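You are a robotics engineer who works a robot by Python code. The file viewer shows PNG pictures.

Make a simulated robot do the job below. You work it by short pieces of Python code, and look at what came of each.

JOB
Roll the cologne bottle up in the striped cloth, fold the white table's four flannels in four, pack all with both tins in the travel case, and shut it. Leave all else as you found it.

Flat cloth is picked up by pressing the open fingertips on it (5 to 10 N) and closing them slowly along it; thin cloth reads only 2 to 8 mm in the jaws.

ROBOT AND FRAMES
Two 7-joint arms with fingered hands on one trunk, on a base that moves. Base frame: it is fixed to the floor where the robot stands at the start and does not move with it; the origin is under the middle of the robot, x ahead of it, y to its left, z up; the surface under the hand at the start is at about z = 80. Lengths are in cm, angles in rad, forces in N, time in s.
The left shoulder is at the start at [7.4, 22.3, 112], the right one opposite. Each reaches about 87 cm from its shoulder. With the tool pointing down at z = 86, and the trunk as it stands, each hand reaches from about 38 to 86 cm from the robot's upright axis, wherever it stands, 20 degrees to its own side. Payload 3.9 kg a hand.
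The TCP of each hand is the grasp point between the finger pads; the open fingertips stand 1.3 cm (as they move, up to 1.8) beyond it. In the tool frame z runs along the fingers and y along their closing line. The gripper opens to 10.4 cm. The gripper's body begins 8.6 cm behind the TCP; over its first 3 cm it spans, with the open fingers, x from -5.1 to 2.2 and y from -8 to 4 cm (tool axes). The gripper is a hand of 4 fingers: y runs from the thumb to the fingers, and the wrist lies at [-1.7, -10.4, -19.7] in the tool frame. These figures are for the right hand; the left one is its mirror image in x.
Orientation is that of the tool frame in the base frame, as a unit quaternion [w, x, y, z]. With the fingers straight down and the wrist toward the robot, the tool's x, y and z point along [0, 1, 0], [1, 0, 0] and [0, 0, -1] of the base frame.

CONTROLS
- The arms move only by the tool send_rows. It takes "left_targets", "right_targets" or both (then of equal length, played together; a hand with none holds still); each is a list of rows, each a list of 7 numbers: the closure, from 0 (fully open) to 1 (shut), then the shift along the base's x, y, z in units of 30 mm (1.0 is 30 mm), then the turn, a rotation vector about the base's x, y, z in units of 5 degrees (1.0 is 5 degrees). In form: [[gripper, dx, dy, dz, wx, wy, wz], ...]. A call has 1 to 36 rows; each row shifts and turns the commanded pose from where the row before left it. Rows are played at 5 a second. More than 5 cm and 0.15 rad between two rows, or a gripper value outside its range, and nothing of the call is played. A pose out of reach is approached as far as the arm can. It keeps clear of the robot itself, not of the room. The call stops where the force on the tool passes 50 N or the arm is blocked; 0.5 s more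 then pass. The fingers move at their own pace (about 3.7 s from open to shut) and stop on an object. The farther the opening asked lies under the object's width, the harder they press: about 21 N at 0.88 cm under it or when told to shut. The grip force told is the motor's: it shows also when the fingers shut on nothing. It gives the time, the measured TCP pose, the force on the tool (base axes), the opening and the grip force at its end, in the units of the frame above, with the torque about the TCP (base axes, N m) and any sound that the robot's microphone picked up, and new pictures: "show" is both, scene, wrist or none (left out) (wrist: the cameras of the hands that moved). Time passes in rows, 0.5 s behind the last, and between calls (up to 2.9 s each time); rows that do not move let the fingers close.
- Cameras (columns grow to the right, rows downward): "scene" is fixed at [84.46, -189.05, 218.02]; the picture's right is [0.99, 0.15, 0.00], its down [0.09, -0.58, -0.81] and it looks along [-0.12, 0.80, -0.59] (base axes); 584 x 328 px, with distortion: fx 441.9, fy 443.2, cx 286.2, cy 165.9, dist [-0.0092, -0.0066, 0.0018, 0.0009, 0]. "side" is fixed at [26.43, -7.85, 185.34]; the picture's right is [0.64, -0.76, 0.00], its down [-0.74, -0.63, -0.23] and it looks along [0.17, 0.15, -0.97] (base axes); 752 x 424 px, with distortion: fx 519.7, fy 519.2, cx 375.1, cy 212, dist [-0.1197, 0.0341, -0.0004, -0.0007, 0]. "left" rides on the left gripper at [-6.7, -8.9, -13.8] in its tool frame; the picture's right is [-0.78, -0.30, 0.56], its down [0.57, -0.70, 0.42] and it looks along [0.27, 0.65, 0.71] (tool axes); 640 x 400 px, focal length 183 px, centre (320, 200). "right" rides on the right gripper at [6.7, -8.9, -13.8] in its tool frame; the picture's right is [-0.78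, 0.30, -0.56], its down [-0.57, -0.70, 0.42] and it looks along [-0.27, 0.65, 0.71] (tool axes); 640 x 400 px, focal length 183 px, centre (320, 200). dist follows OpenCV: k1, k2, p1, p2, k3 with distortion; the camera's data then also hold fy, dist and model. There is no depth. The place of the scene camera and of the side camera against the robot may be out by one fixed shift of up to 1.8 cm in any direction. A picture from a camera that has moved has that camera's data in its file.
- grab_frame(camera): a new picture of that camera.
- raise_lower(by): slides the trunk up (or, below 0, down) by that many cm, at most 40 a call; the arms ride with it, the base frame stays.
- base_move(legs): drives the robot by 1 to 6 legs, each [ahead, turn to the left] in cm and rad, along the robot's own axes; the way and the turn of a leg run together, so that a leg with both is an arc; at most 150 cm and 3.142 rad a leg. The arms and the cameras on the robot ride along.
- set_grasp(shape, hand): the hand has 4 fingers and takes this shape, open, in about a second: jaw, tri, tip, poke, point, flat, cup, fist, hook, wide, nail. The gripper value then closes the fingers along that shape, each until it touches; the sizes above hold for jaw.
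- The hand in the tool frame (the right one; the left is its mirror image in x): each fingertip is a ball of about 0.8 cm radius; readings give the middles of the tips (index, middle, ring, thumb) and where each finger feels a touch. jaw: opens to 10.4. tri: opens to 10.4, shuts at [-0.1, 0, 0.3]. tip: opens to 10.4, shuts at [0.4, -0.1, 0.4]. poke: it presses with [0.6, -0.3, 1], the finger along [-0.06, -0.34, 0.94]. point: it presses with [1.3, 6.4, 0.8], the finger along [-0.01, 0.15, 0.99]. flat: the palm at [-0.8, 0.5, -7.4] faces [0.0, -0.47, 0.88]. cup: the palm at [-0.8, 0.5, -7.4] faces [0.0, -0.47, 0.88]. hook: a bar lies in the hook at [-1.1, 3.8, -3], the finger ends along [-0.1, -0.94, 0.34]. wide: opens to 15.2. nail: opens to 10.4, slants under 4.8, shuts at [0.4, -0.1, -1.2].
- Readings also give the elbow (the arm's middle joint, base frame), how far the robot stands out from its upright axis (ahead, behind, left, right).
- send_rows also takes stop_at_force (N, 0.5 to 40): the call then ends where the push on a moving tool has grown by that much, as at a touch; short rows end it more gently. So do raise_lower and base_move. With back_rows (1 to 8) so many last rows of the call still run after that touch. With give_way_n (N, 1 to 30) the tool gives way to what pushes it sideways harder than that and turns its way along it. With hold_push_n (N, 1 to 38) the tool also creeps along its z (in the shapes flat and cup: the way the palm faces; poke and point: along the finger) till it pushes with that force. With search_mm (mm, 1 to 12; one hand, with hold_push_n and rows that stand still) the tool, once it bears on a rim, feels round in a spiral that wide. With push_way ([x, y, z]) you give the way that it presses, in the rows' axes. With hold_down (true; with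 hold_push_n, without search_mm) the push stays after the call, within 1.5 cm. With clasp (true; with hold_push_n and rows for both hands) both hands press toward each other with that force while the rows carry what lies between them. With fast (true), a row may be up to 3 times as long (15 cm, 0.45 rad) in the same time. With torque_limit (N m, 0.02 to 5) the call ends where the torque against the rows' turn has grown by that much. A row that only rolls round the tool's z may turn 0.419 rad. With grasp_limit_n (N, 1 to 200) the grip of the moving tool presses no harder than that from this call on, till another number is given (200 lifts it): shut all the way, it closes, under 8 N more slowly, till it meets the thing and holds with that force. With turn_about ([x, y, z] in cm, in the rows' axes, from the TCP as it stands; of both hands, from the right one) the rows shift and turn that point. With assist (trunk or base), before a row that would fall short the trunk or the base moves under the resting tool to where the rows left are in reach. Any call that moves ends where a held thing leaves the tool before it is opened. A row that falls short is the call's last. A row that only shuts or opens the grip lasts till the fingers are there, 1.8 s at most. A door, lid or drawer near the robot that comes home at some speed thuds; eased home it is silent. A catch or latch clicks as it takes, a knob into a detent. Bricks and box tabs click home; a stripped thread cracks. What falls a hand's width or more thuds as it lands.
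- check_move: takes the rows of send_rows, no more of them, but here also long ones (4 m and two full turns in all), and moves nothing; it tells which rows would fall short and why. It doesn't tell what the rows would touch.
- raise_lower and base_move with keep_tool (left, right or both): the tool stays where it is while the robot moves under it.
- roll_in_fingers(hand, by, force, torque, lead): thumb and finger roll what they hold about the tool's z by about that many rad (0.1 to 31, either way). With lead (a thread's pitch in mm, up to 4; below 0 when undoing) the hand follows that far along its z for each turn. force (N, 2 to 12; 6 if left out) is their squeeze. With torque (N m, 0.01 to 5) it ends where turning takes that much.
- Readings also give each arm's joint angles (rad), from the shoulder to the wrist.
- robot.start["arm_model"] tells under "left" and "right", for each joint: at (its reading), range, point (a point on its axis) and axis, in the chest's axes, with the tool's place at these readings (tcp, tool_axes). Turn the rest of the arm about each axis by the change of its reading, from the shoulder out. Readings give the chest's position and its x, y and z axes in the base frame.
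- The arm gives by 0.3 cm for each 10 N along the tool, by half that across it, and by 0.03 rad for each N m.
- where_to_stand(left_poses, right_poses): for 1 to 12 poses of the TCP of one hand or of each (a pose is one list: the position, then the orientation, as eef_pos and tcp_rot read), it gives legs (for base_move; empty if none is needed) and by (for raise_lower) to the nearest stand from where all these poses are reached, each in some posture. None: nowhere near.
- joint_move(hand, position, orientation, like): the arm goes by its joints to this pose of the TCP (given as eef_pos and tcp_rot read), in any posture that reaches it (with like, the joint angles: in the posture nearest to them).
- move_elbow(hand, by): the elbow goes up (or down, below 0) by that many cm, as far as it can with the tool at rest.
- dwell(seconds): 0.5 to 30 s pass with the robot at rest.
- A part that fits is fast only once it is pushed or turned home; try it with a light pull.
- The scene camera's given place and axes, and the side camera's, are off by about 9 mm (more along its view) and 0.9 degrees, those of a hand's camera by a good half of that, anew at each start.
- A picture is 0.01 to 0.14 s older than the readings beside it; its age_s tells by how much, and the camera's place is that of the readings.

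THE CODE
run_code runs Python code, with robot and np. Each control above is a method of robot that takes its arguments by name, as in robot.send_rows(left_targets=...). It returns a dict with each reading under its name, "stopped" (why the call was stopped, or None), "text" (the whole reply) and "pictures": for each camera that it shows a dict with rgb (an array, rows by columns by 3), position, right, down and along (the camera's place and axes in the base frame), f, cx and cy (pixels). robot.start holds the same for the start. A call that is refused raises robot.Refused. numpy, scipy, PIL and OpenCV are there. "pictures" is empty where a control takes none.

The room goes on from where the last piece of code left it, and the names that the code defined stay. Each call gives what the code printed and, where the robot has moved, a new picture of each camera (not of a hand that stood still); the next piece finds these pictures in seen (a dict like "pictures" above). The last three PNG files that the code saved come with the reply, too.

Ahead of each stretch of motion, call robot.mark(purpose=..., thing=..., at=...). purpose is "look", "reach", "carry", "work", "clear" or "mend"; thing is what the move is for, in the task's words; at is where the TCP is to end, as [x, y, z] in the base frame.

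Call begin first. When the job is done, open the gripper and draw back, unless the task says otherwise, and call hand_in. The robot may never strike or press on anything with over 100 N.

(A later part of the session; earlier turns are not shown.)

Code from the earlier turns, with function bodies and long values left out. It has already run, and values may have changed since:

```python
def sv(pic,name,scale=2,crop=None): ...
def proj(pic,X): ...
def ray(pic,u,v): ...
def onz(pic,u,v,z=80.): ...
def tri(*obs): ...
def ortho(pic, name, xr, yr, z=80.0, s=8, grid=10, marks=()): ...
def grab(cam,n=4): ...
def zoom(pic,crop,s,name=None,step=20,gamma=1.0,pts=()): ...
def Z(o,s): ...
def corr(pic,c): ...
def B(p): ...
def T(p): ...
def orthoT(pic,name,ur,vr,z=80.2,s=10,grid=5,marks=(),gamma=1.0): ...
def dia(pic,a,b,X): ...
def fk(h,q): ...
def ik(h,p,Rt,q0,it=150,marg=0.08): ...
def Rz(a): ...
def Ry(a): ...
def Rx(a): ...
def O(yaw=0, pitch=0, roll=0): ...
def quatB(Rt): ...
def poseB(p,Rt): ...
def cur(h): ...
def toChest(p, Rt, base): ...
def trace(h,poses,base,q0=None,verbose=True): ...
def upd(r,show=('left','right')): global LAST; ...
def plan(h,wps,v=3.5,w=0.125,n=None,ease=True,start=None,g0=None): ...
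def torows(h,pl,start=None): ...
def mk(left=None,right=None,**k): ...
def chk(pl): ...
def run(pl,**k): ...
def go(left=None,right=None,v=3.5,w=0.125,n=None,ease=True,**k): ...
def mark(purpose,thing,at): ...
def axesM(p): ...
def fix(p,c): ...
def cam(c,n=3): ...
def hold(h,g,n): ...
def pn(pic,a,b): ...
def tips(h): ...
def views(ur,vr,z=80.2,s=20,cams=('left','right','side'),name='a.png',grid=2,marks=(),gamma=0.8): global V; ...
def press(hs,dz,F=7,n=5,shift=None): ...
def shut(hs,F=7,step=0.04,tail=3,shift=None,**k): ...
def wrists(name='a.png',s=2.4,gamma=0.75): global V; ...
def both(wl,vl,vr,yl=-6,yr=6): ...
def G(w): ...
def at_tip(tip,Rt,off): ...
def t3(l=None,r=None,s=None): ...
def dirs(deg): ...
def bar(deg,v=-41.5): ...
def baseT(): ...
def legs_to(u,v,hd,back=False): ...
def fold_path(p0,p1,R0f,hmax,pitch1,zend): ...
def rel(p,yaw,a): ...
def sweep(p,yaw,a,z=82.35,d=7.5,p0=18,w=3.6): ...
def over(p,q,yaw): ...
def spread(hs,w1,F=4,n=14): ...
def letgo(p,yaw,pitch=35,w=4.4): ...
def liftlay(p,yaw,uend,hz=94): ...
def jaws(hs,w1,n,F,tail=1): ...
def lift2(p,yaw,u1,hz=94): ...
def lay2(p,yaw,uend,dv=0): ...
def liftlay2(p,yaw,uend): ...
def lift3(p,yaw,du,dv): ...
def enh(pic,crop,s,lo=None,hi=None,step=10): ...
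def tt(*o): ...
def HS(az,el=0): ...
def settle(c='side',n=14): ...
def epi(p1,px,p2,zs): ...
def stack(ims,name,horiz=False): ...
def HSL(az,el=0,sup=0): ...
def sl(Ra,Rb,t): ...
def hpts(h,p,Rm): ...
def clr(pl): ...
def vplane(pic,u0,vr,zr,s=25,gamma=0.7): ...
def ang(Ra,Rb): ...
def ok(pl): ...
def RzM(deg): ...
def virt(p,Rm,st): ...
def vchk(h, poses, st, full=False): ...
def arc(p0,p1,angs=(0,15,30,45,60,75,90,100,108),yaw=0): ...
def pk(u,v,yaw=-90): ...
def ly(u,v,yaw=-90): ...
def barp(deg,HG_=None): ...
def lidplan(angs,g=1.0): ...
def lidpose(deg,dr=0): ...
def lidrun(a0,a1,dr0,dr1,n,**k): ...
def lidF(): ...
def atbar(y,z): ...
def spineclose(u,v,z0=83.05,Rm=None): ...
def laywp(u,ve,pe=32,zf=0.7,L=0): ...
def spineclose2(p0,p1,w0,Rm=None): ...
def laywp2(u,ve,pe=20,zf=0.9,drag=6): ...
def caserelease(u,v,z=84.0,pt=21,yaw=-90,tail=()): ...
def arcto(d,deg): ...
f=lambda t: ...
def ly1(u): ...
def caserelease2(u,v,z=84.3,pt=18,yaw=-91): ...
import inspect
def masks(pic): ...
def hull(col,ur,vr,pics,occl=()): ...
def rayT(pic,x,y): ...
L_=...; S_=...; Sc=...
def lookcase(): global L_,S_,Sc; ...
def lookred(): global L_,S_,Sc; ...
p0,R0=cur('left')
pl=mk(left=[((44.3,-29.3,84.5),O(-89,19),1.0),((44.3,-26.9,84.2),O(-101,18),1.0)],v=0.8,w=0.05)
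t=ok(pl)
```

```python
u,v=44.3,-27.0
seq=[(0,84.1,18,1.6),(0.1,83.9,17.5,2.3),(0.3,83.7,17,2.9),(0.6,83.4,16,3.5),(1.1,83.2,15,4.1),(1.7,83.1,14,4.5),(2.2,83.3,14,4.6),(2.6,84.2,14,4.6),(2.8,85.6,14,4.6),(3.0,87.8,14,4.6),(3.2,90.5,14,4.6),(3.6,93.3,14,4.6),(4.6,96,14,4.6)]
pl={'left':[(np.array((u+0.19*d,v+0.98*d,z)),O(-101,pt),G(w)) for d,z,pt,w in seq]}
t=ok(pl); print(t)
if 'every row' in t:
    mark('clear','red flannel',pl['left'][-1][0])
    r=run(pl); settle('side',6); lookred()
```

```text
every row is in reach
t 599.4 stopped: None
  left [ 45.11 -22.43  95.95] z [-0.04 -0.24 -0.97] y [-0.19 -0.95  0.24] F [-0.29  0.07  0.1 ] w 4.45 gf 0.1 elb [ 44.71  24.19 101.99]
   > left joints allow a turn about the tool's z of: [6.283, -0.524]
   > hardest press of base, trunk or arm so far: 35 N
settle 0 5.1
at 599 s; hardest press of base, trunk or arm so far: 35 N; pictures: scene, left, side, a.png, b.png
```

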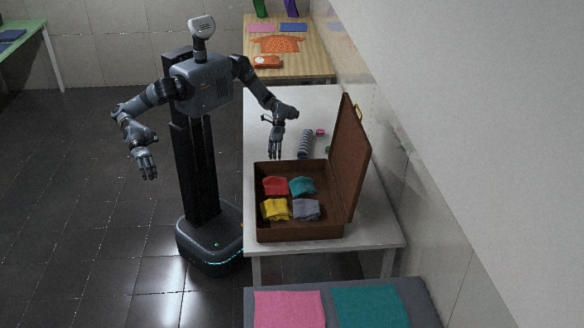

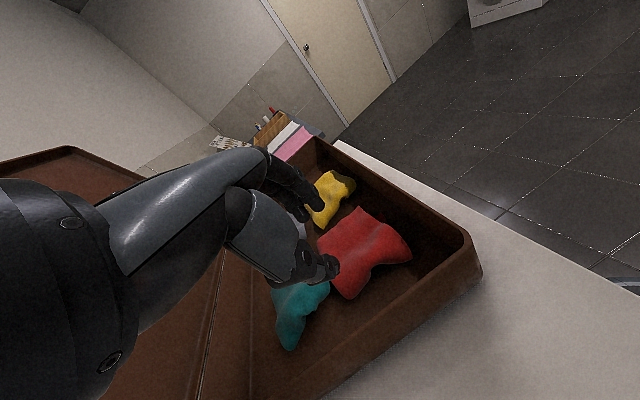

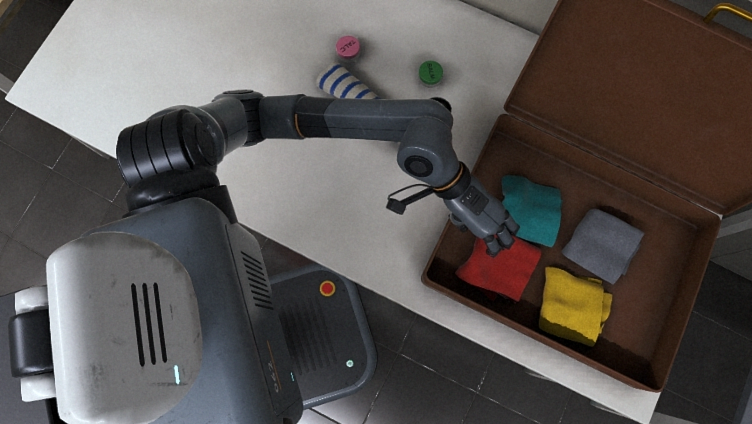

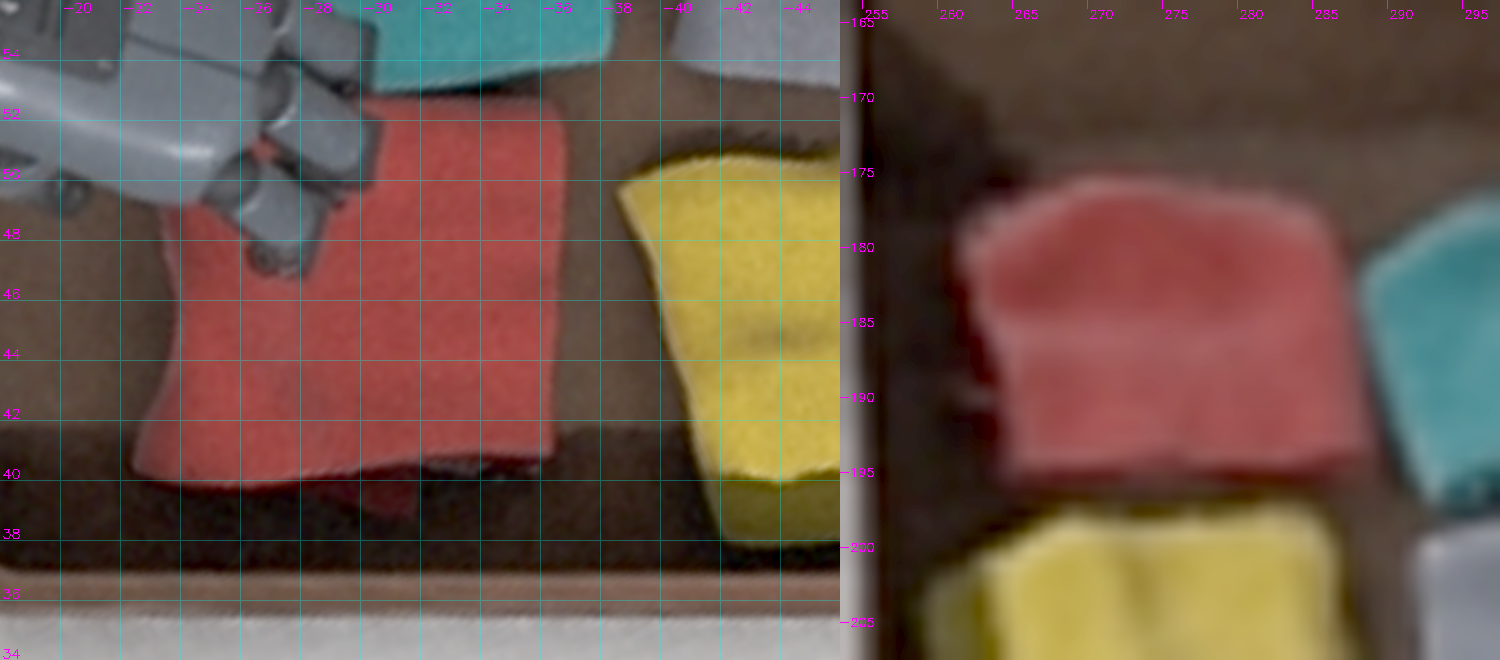

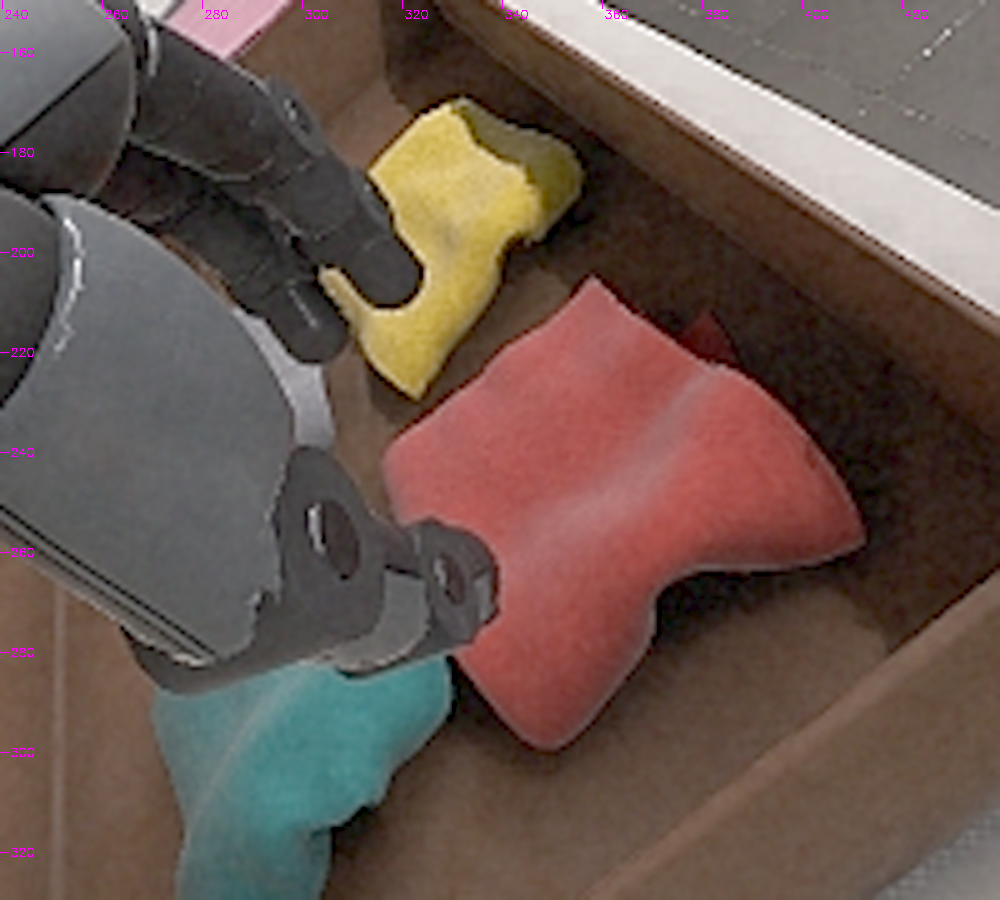

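```python
st=robot.start['pictures']
print(st.keys())
s0=fix(st['side'],'side')
im=orthoT(s0,None,(28,100),(-20,90),80.2,13,5,(),0.8); stack([im],'a.png')
Sc=cam('scene',8); S_=cam('side',8)
zoom(Sc,(254,168,326,226),20,'b.png',5,0.6)
im=orthoT(S_,None,(34,70),(-58,-18),81.8,30,2,(),0.6); stack([im],'c.png')
```

```text
dict_keys(['scene', 'right', 'left', 'side'])
at 599 s; hardest press of base, trunk or arm so far: 35 N; pictures: a.png, b.png, c.png
```

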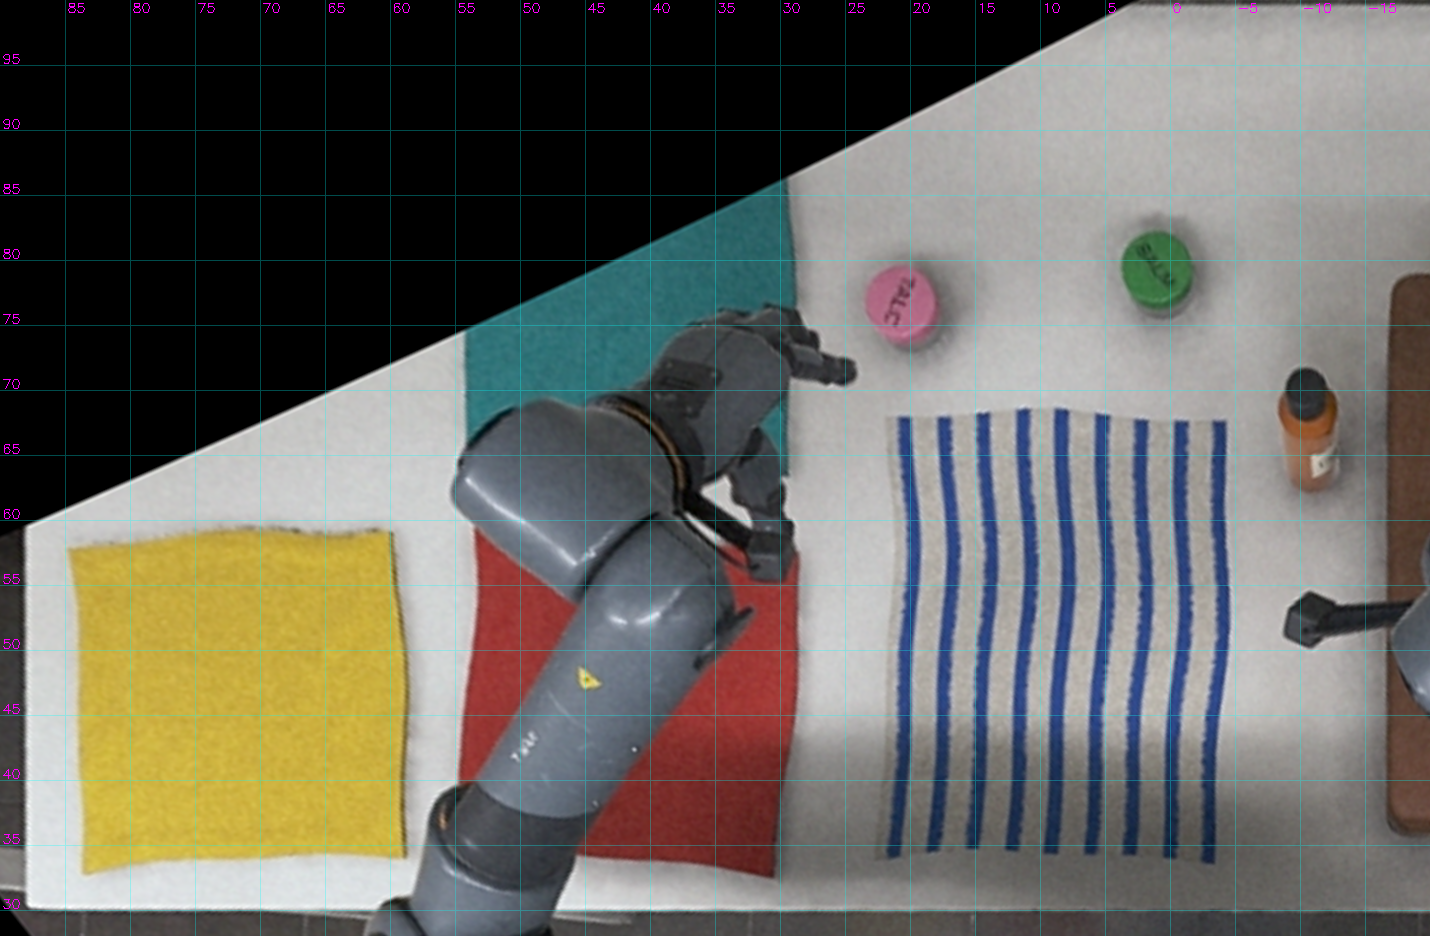

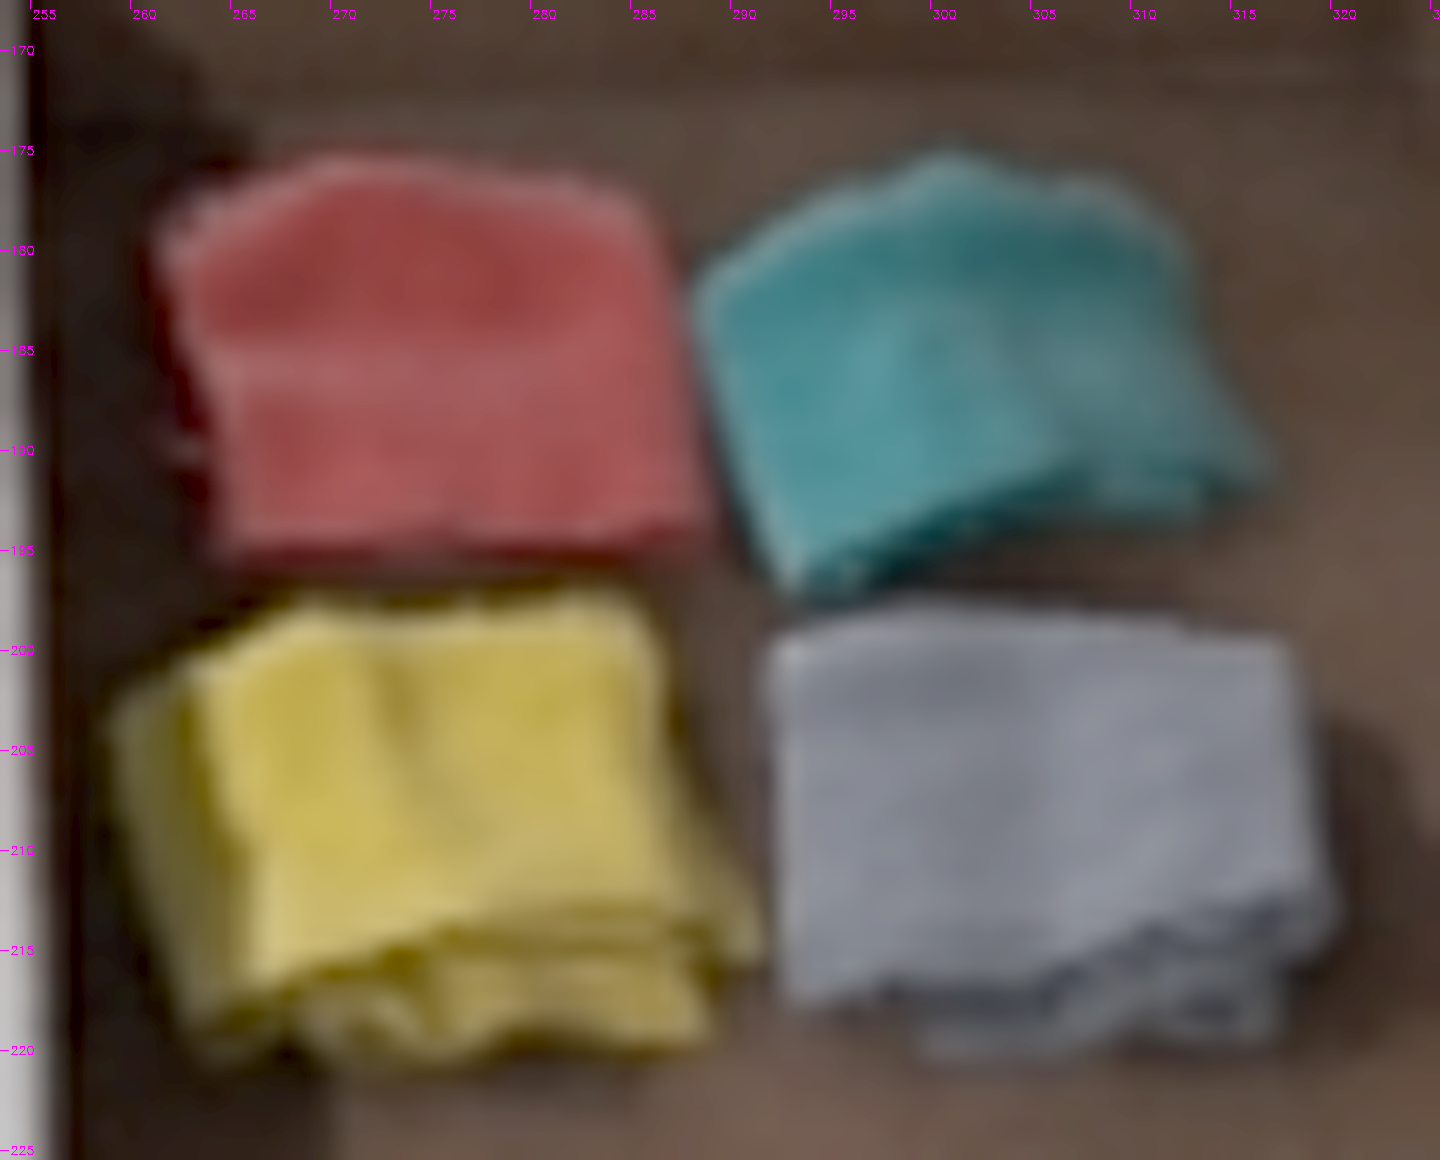

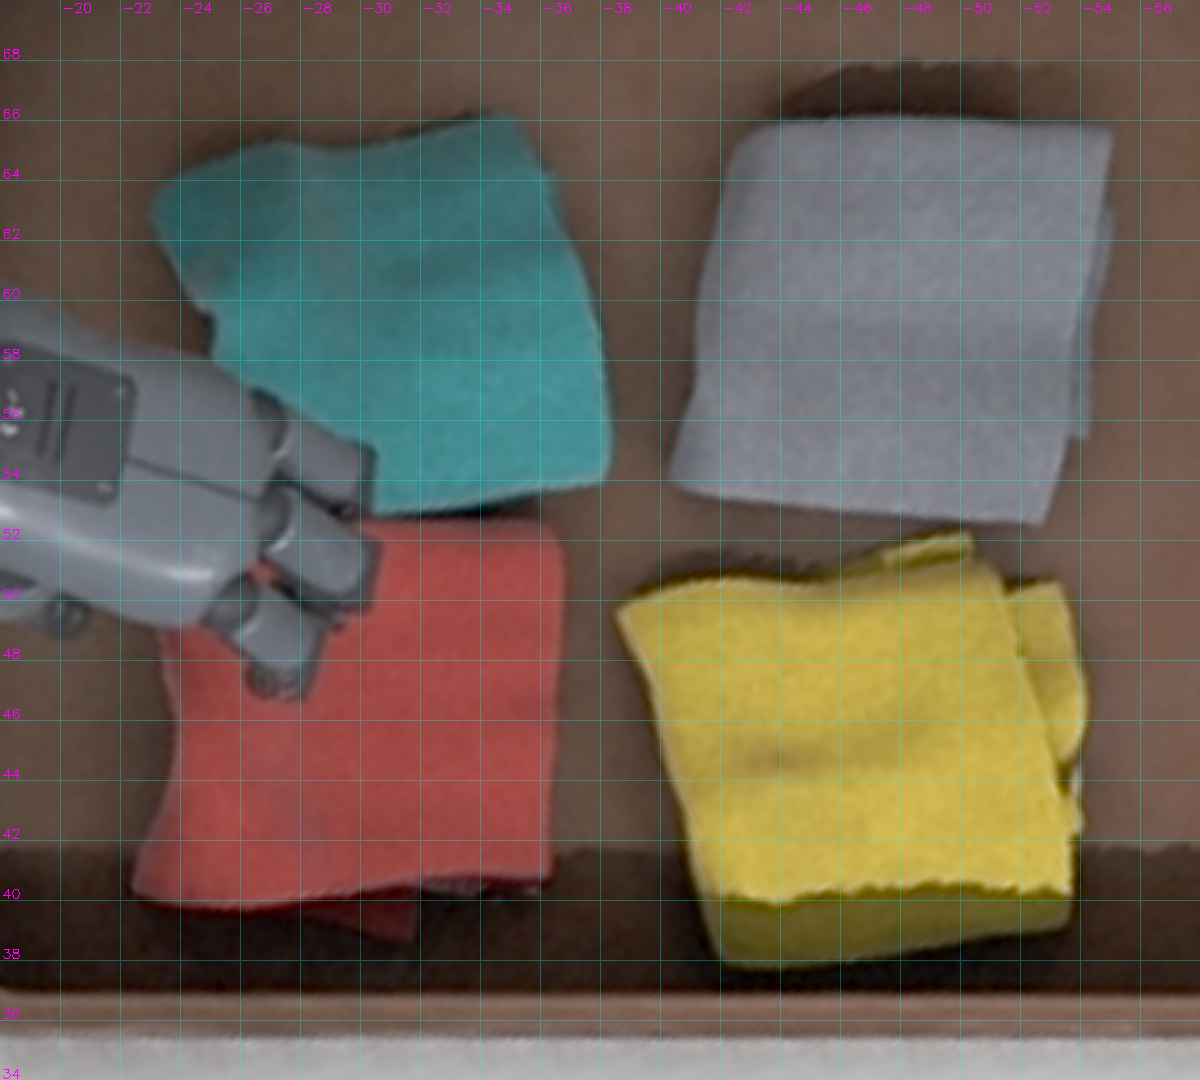

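```python
L_=cam('left',4)
def edge_z(pl_px,cands):
    # intersect the wrist ray with the sheet of side-camera rays through an edge polyline (u,v at z=81.8)
    p,d=rayT(L_,*pl_px); cs=T(S_['position']); best=None
    cands=np.array(cands,float)
    for z in np.arange(80.6,87,0.05):
        X=p+d*(z-p[2])/d[2]; Y=cs+(X-cs)*(81.8-cs[2])/(z-cs[2])
        e=abs(Y[0]-np.interp(-Y[1],-cands[:,1],cands[:,0]))
        if best is None or e<best[0]: best=(e,X)
    return np.round(best[1],1)
near=[(40.3,-22.5),(39.7,-25),(39.8,-27),(40.3,-30),(40.8,-33),(40.8,-36.3)]
for px in [(358,205),(366,213),(375,219),(383,223),(392,228),(400,236),(407,247),(412,257)]:
    print(px,edge_z(px,near))
print('crest',tt((L_,372,247),(Sc,271,176)))
us,vs,Hh=hull('red',(38,54),(-38,-20),[Sc,L_],occl=[(1,(318,250,340,280))])
print(cur('left')[0],baseT())
zoom(L_,(300,190,430,310),8,'a.png',10,0.6)
```

```text
(358, 205) [ 40.4 -35.2  84. ]
(366, 213) [ 40.4 -32.4  84. ]
(375, 219) [ 40.  -30.1  84. ]
(383, 223) [ 39.6 -28.1  84.4]
(392, 228) [ 39.3 -26.   84.9]
(400, 236) [ 39.3 -24.4  84.7]
(407, 247) [ 39.7 -22.4  85.1]
(412, 257) [ 40.  -22.   83.5]
crest (array([ 43.62, -25.64,  85.09]), [0.59, 0.59])
[ 45.11 -22.43  95.95] (8.85224372329708, 8.376555441429815, -45.778907405951436, 126.38)
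at 599 s; hardest press of base, trunk or arm so far: 35 N; pictures: a.png
```

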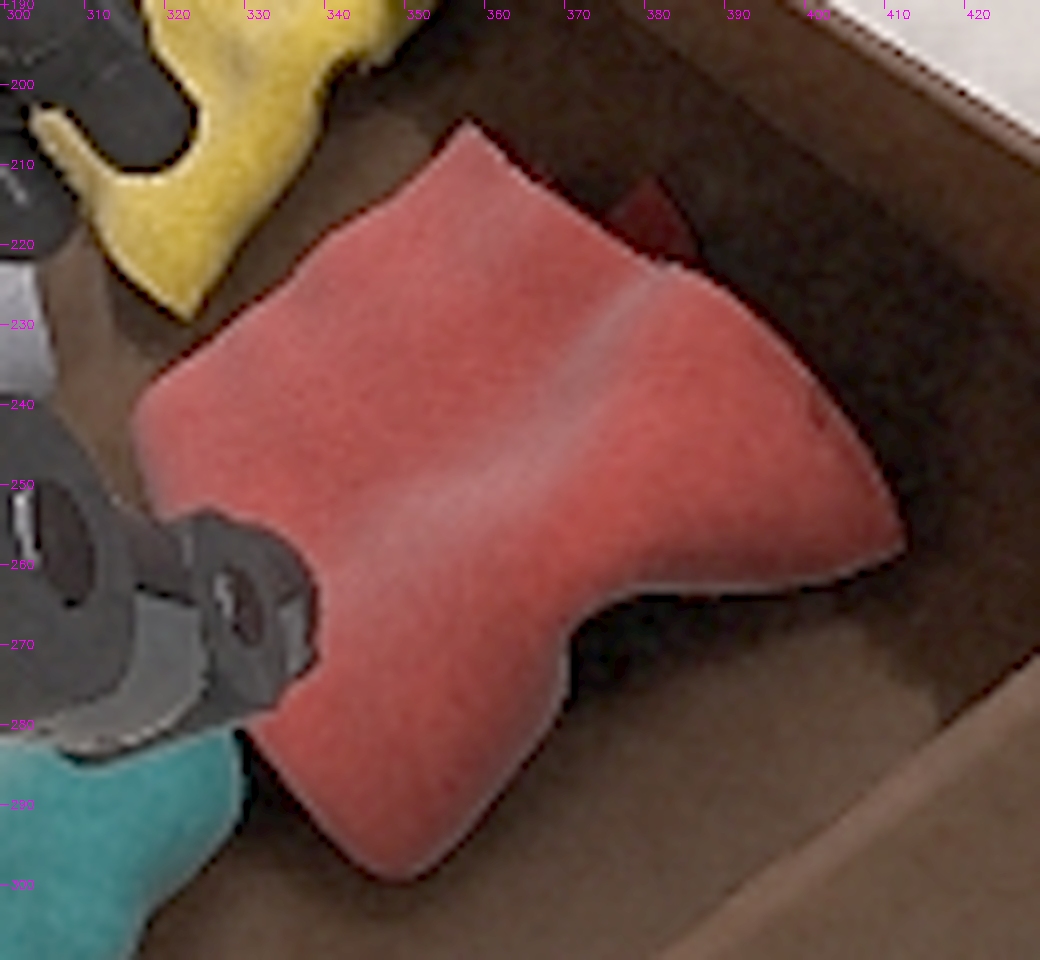

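```python
Rq=O(-98,6)
pl=mk(left=[((43,-27.5,89.5),Rq,G(1.8)),((42.3,-29.0,85.5),Rq,G(1.3)),((42.3,-29.0,83.6),Rq,G(1.3))],v=2.2)
t=ok({'left':pl['left']+[(np.array((41.3,-25.8,83.5)),Rq,G(1.3))]}); print(len(pl['left']),t)
if 'every row' in t:
    mark('mend','red flannel',(41.3,-25.8,83.5))
    r=run(pl); print(tips('left'),r.get('left_touch')); lookred()
```

```text
10 every row is in reach
t 601.9 stopped: None
  left [ 42.3  -28.99  83.74] z [-0.01 -0.11 -0.99] y [-0.14 -0.98  0.11] F [0.32 0.03 1.9 ] w 1.09 gf 0.1 elb [ 42.7   17.39 100.31]
   > left joints allow a turn about the tool's z of: [6.283, -0.349]
   > hardest press of base, trunk or arm so far: 35 N
[[ 41.38 -30.28  83.48]
 [ 43.16 -30.59  83.48]
 [ 45.21 -30.87  83.87]
 [ 42.53 -27.54  83.3 ]] None
at 602 s; hardest press of base, trunk or arm so far: 35 N; pictures: scene, left, side, a.png, b.png
```

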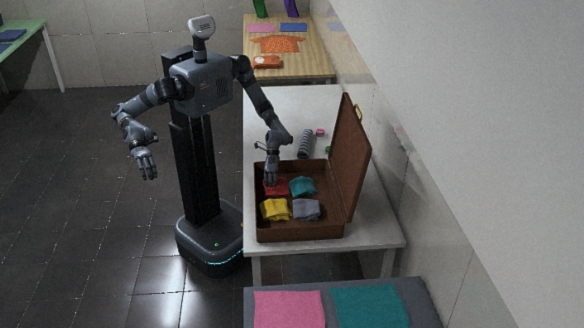

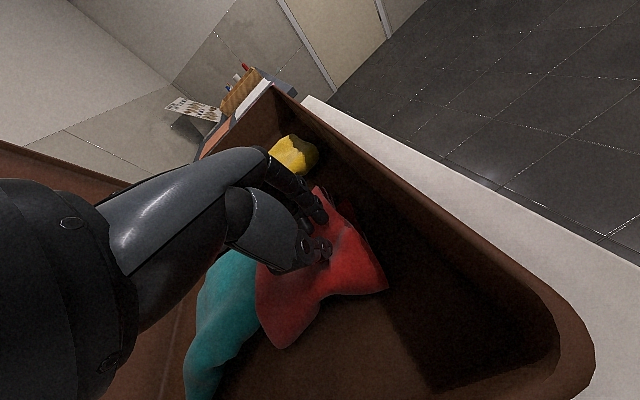

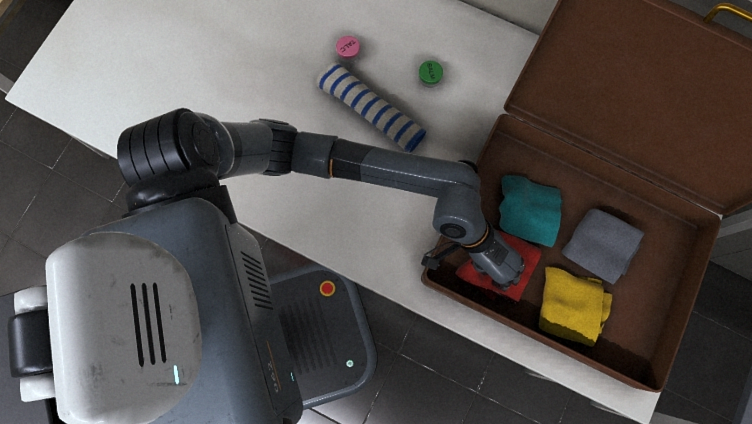

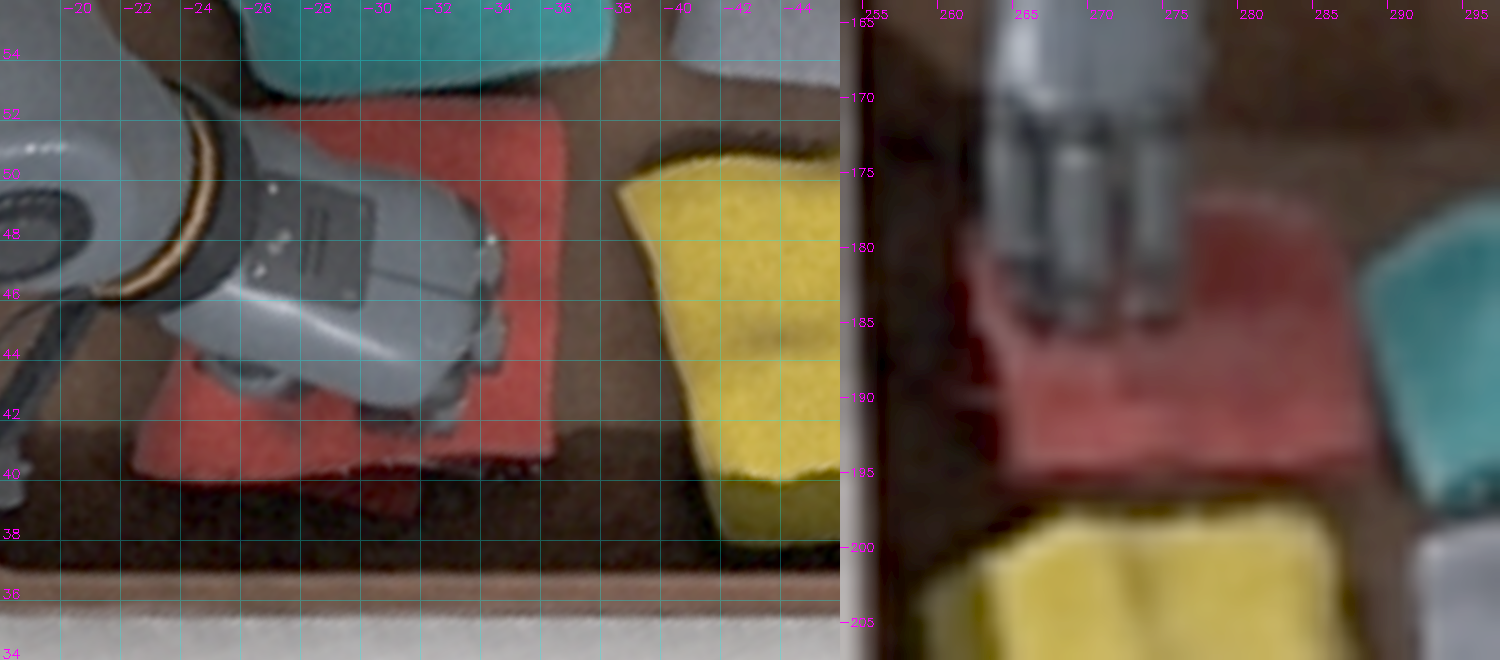

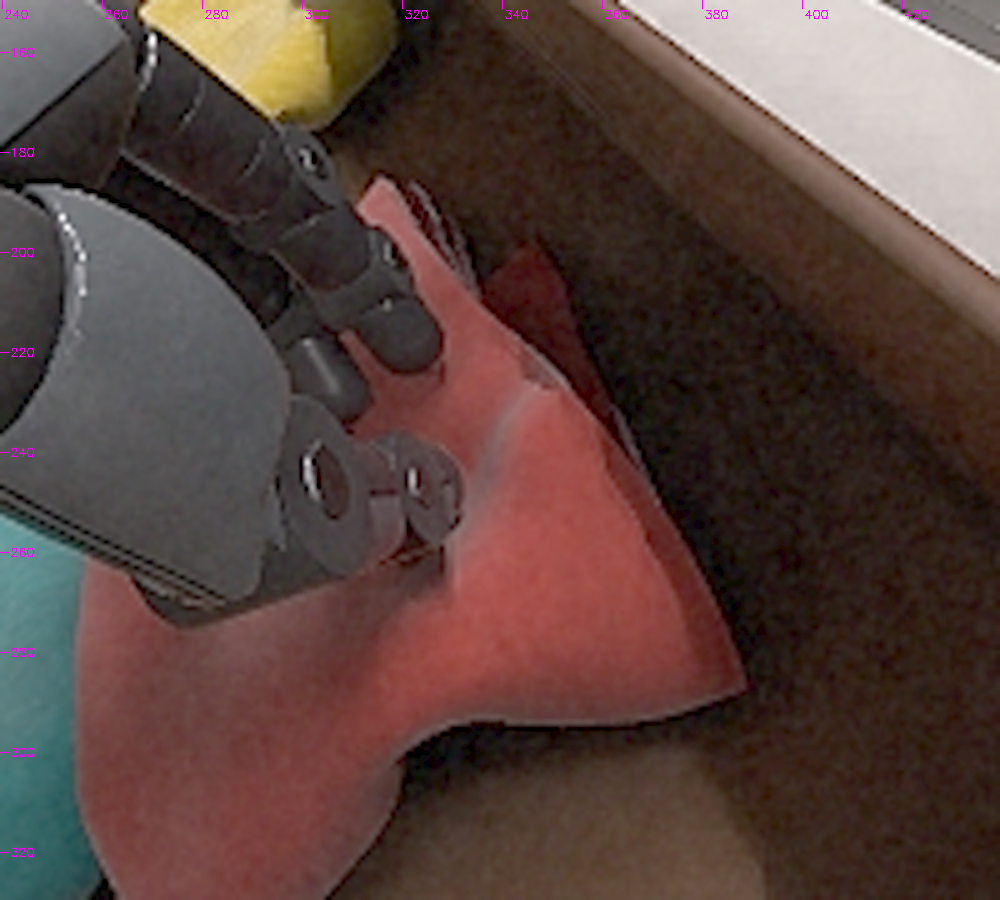

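```python
pl={'left':[(np.array((42.3-0.55*k/4,-29.0+1.7*k/4,83.7+0.2*k/4)),Rq,G(1.3)) for k in (1,2,3,4)]}
r=run(pl); print(tips('left'),r.get('left_touch')); lookred()
```

```text
t 603.1 stopped: None
  left [ 41.74 -27.33  83.79] z [-0.02 -0.1  -0.99] y [-0.14 -0.98  0.11] F [ 0.38 -1.01  0.9 ] w 1.06 gf 0.1 elb [ 42.68  19.03 100.21]
   > left joints allow a turn about the tool's z of: [6.283, -0.349]
   > hardest press of base, trunk or arm so far: 35 N
[[ 40.75 -28.67  83.57]
 [ 42.6  -28.92  83.52]
 [ 44.65 -29.2   83.89]
 [ 41.97 -25.87  83.35]] None
at 603 s; hardest press of base, trunk or arm so far: 35 N; pictures: scene, left, side, a.png, b.png
```

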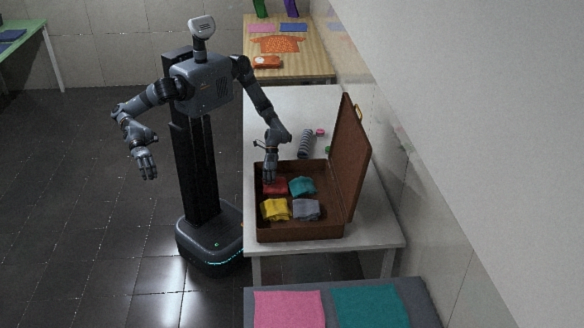

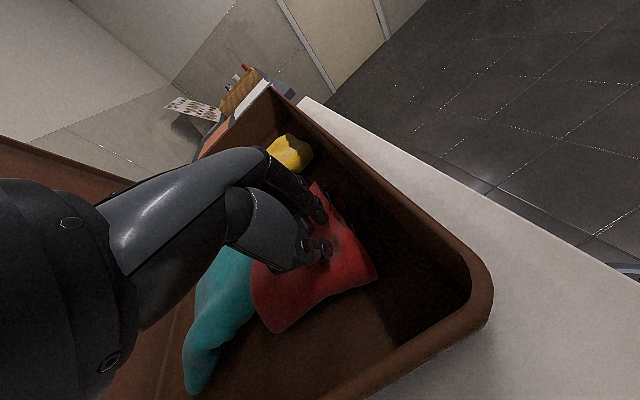

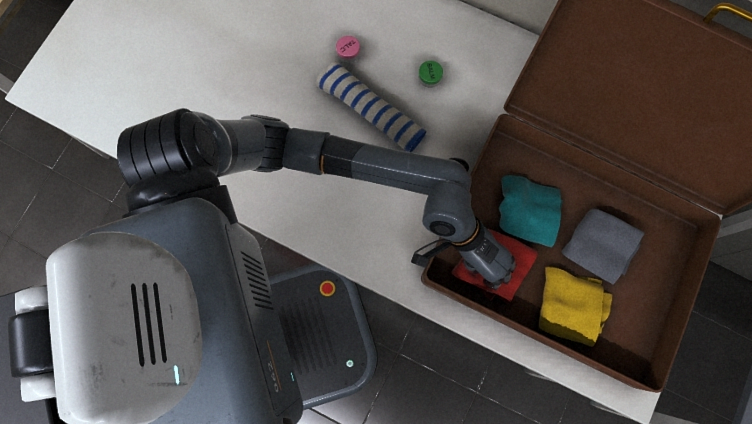

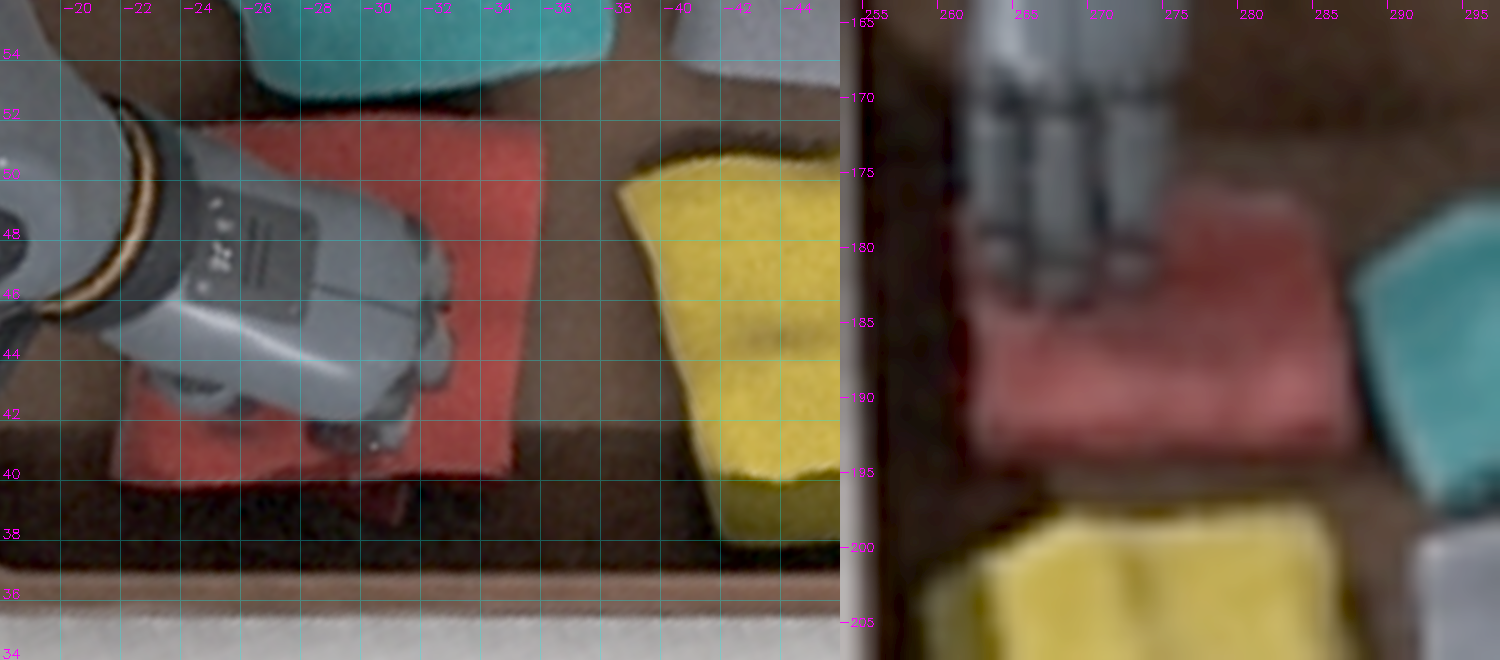

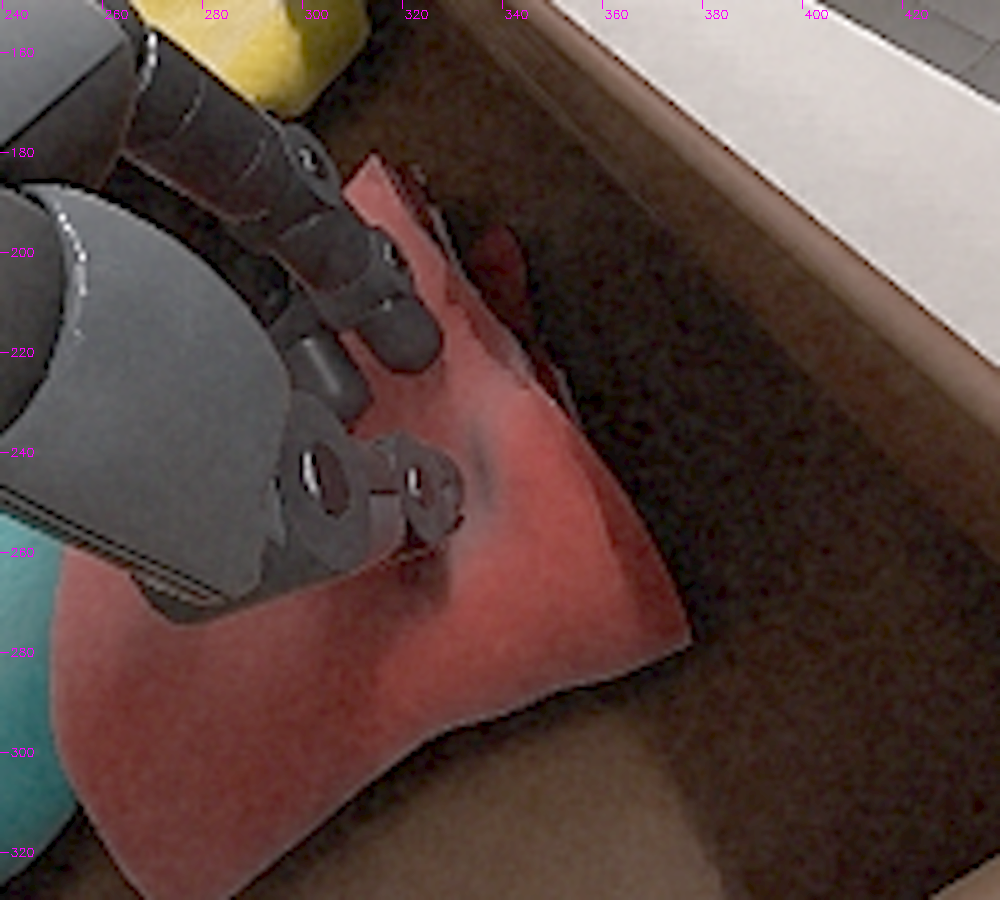

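```python
pl={'left':[(np.array((41.75-0.5*k/4,-27.3+1.7*k/4,83.85)),Rq,G(1.3)) for k in (1,2,3,4)]}
p1=np.array((41.25,-25.6,83.85))
pl['left']+=[(p1+[0,0,dz],Rq,G(1.3)) for dz in (0.3,1.2,2.6,4.6)]+[(p1+[0.3,0.3,7.4],O(-97,8),G(1.3)),(p1+[1.0,1.0,10.2],O(-96,10),G(1.3)),(p1+[1.8,2.0,12.3],O(-95,12),G(1.3))]
t=ok(pl); print(t)
if 'every row' in t:
    r=run(pl); settle('side',6); lookred()
```

```text
every row is in reach
t 605.8 stopped: None
  left [ 42.99 -23.59  96.17] z [-0.02 -0.2  -0.98] y [-0.09 -0.97  0.21] F [ 0.   0.  -0.1] w 1.18 gf 0.1 elb [ 43.41  22.43 100.89]
   > left joints allow a turn about the tool's z of: [6.283, -0.349]
   > hardest press of base, trunk or arm so far: 35 N
settle 0 5.1
at 606 s; hardest press of base, trunk or arm so far: 35 N; pictures: scene, left, side, a.png, b.png
```

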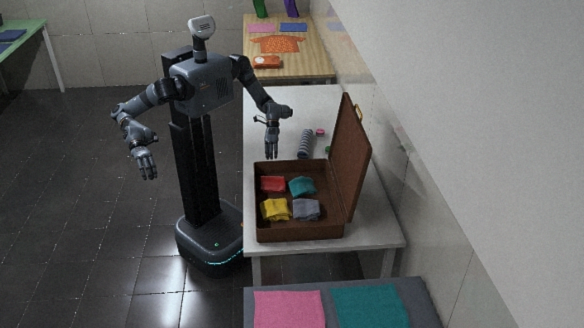

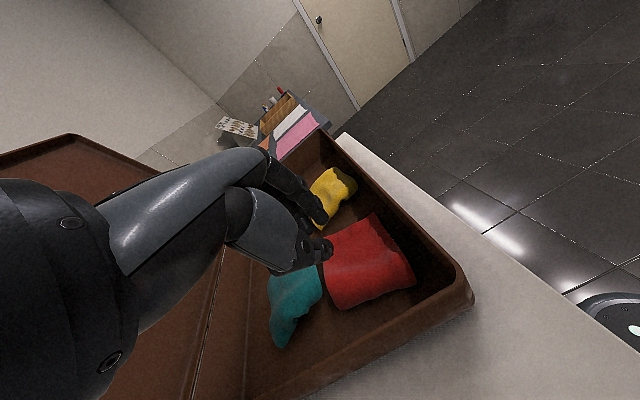

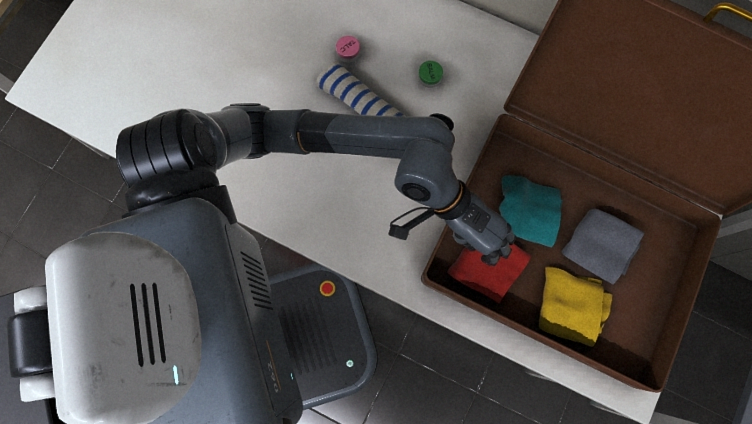

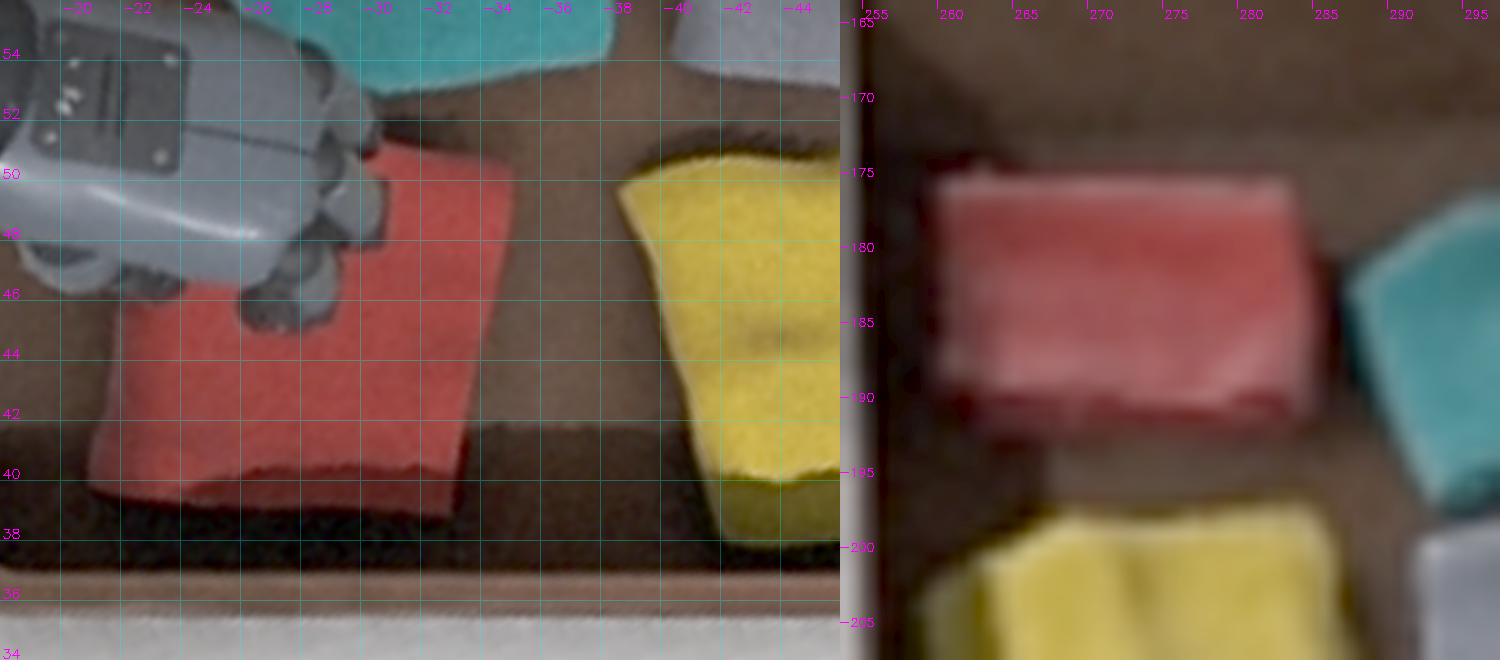

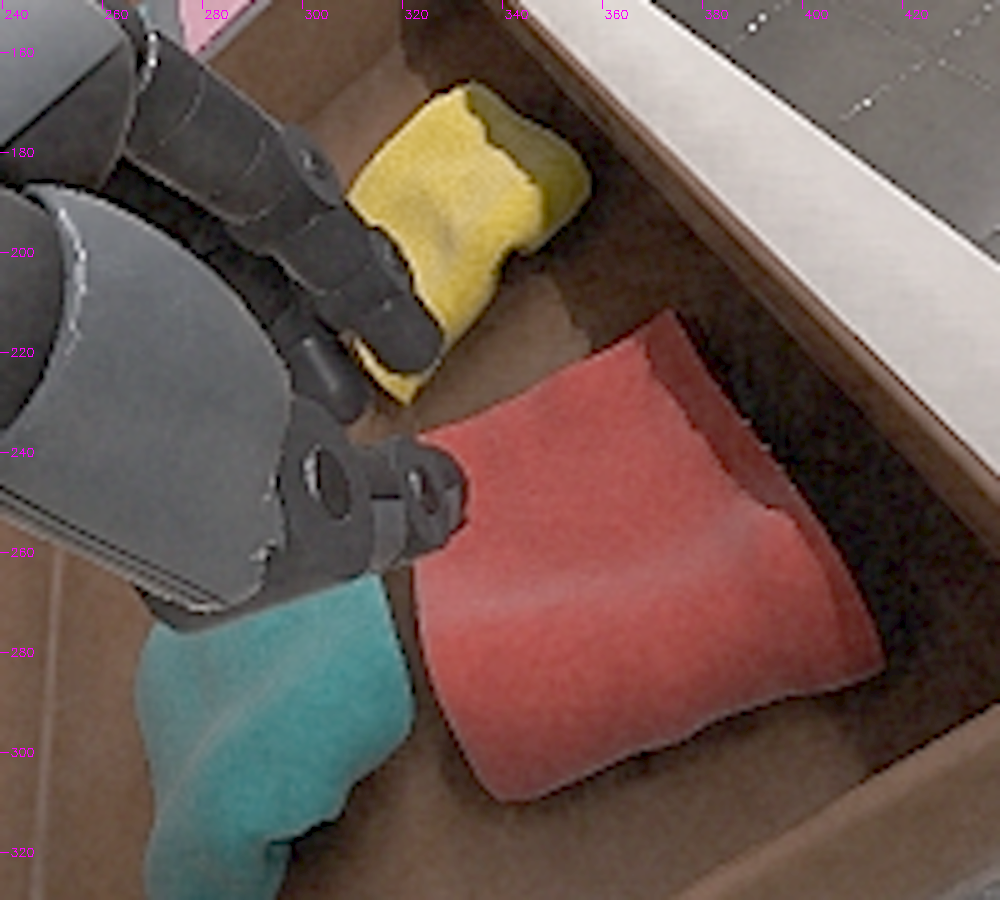

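```python
Sc=cam('scene',8); L_=cam('left',4); S_=cam('side',6)
a=zoom(L_,(250,250,340,360),8,None,10,0.6); b_=zoom(Sc,(254,168,326,226),14,None,5,0.6)
stack([a,b_],'a.png',True)
def scz(x,y,v):
    p,d=rayT(Sc,x,y); return np.round(p+d*(v-p[1])/d[1],1)
print('teal crest',[scz(301,175,v) for v in (-26,-27,-28)])
print('red crest',[scz(270,175.2,v) for v in (-22.5,-23.5,-24.5)])
print('yellow crest',[scz(270,198,v) for v in (-42,-43)],[scz(284,197.3,v) for v in (-40,-41.5)])
print('grey crest',[scz(300,197.5,v) for v in (-42,-43)])
im=orthoT(S_,None,(48,70),(-42,-16),82.3,30,2,(),0.6); stack([im],'b.png')
```

```text
teal crest [array([ 59.3, -26. ,  85.1]), array([ 59.2, -27. ,  85.9]), array([ 59. , -28. ,  86.6])]
red crest [array([ 43.8, -22.5,  83.3]), array([ 43.8, -23.5,  84.1]), array([ 43.8, -24.5,  84.8])]
yellow crest [array([ 42.9, -42. ,  84.5]), array([ 42.8, -43. ,  85.3])] [array([ 49.6, -40. ,  82.8]), array([ 49.5, -41.5,  84.1])]
grey crest [array([ 57.1, -42. ,  83.8]), array([ 57. , -43. ,  84.7])]
at 606 s; hardest press of base, trunk or arm so far: 35 N; pictures: a.png, b.png
```

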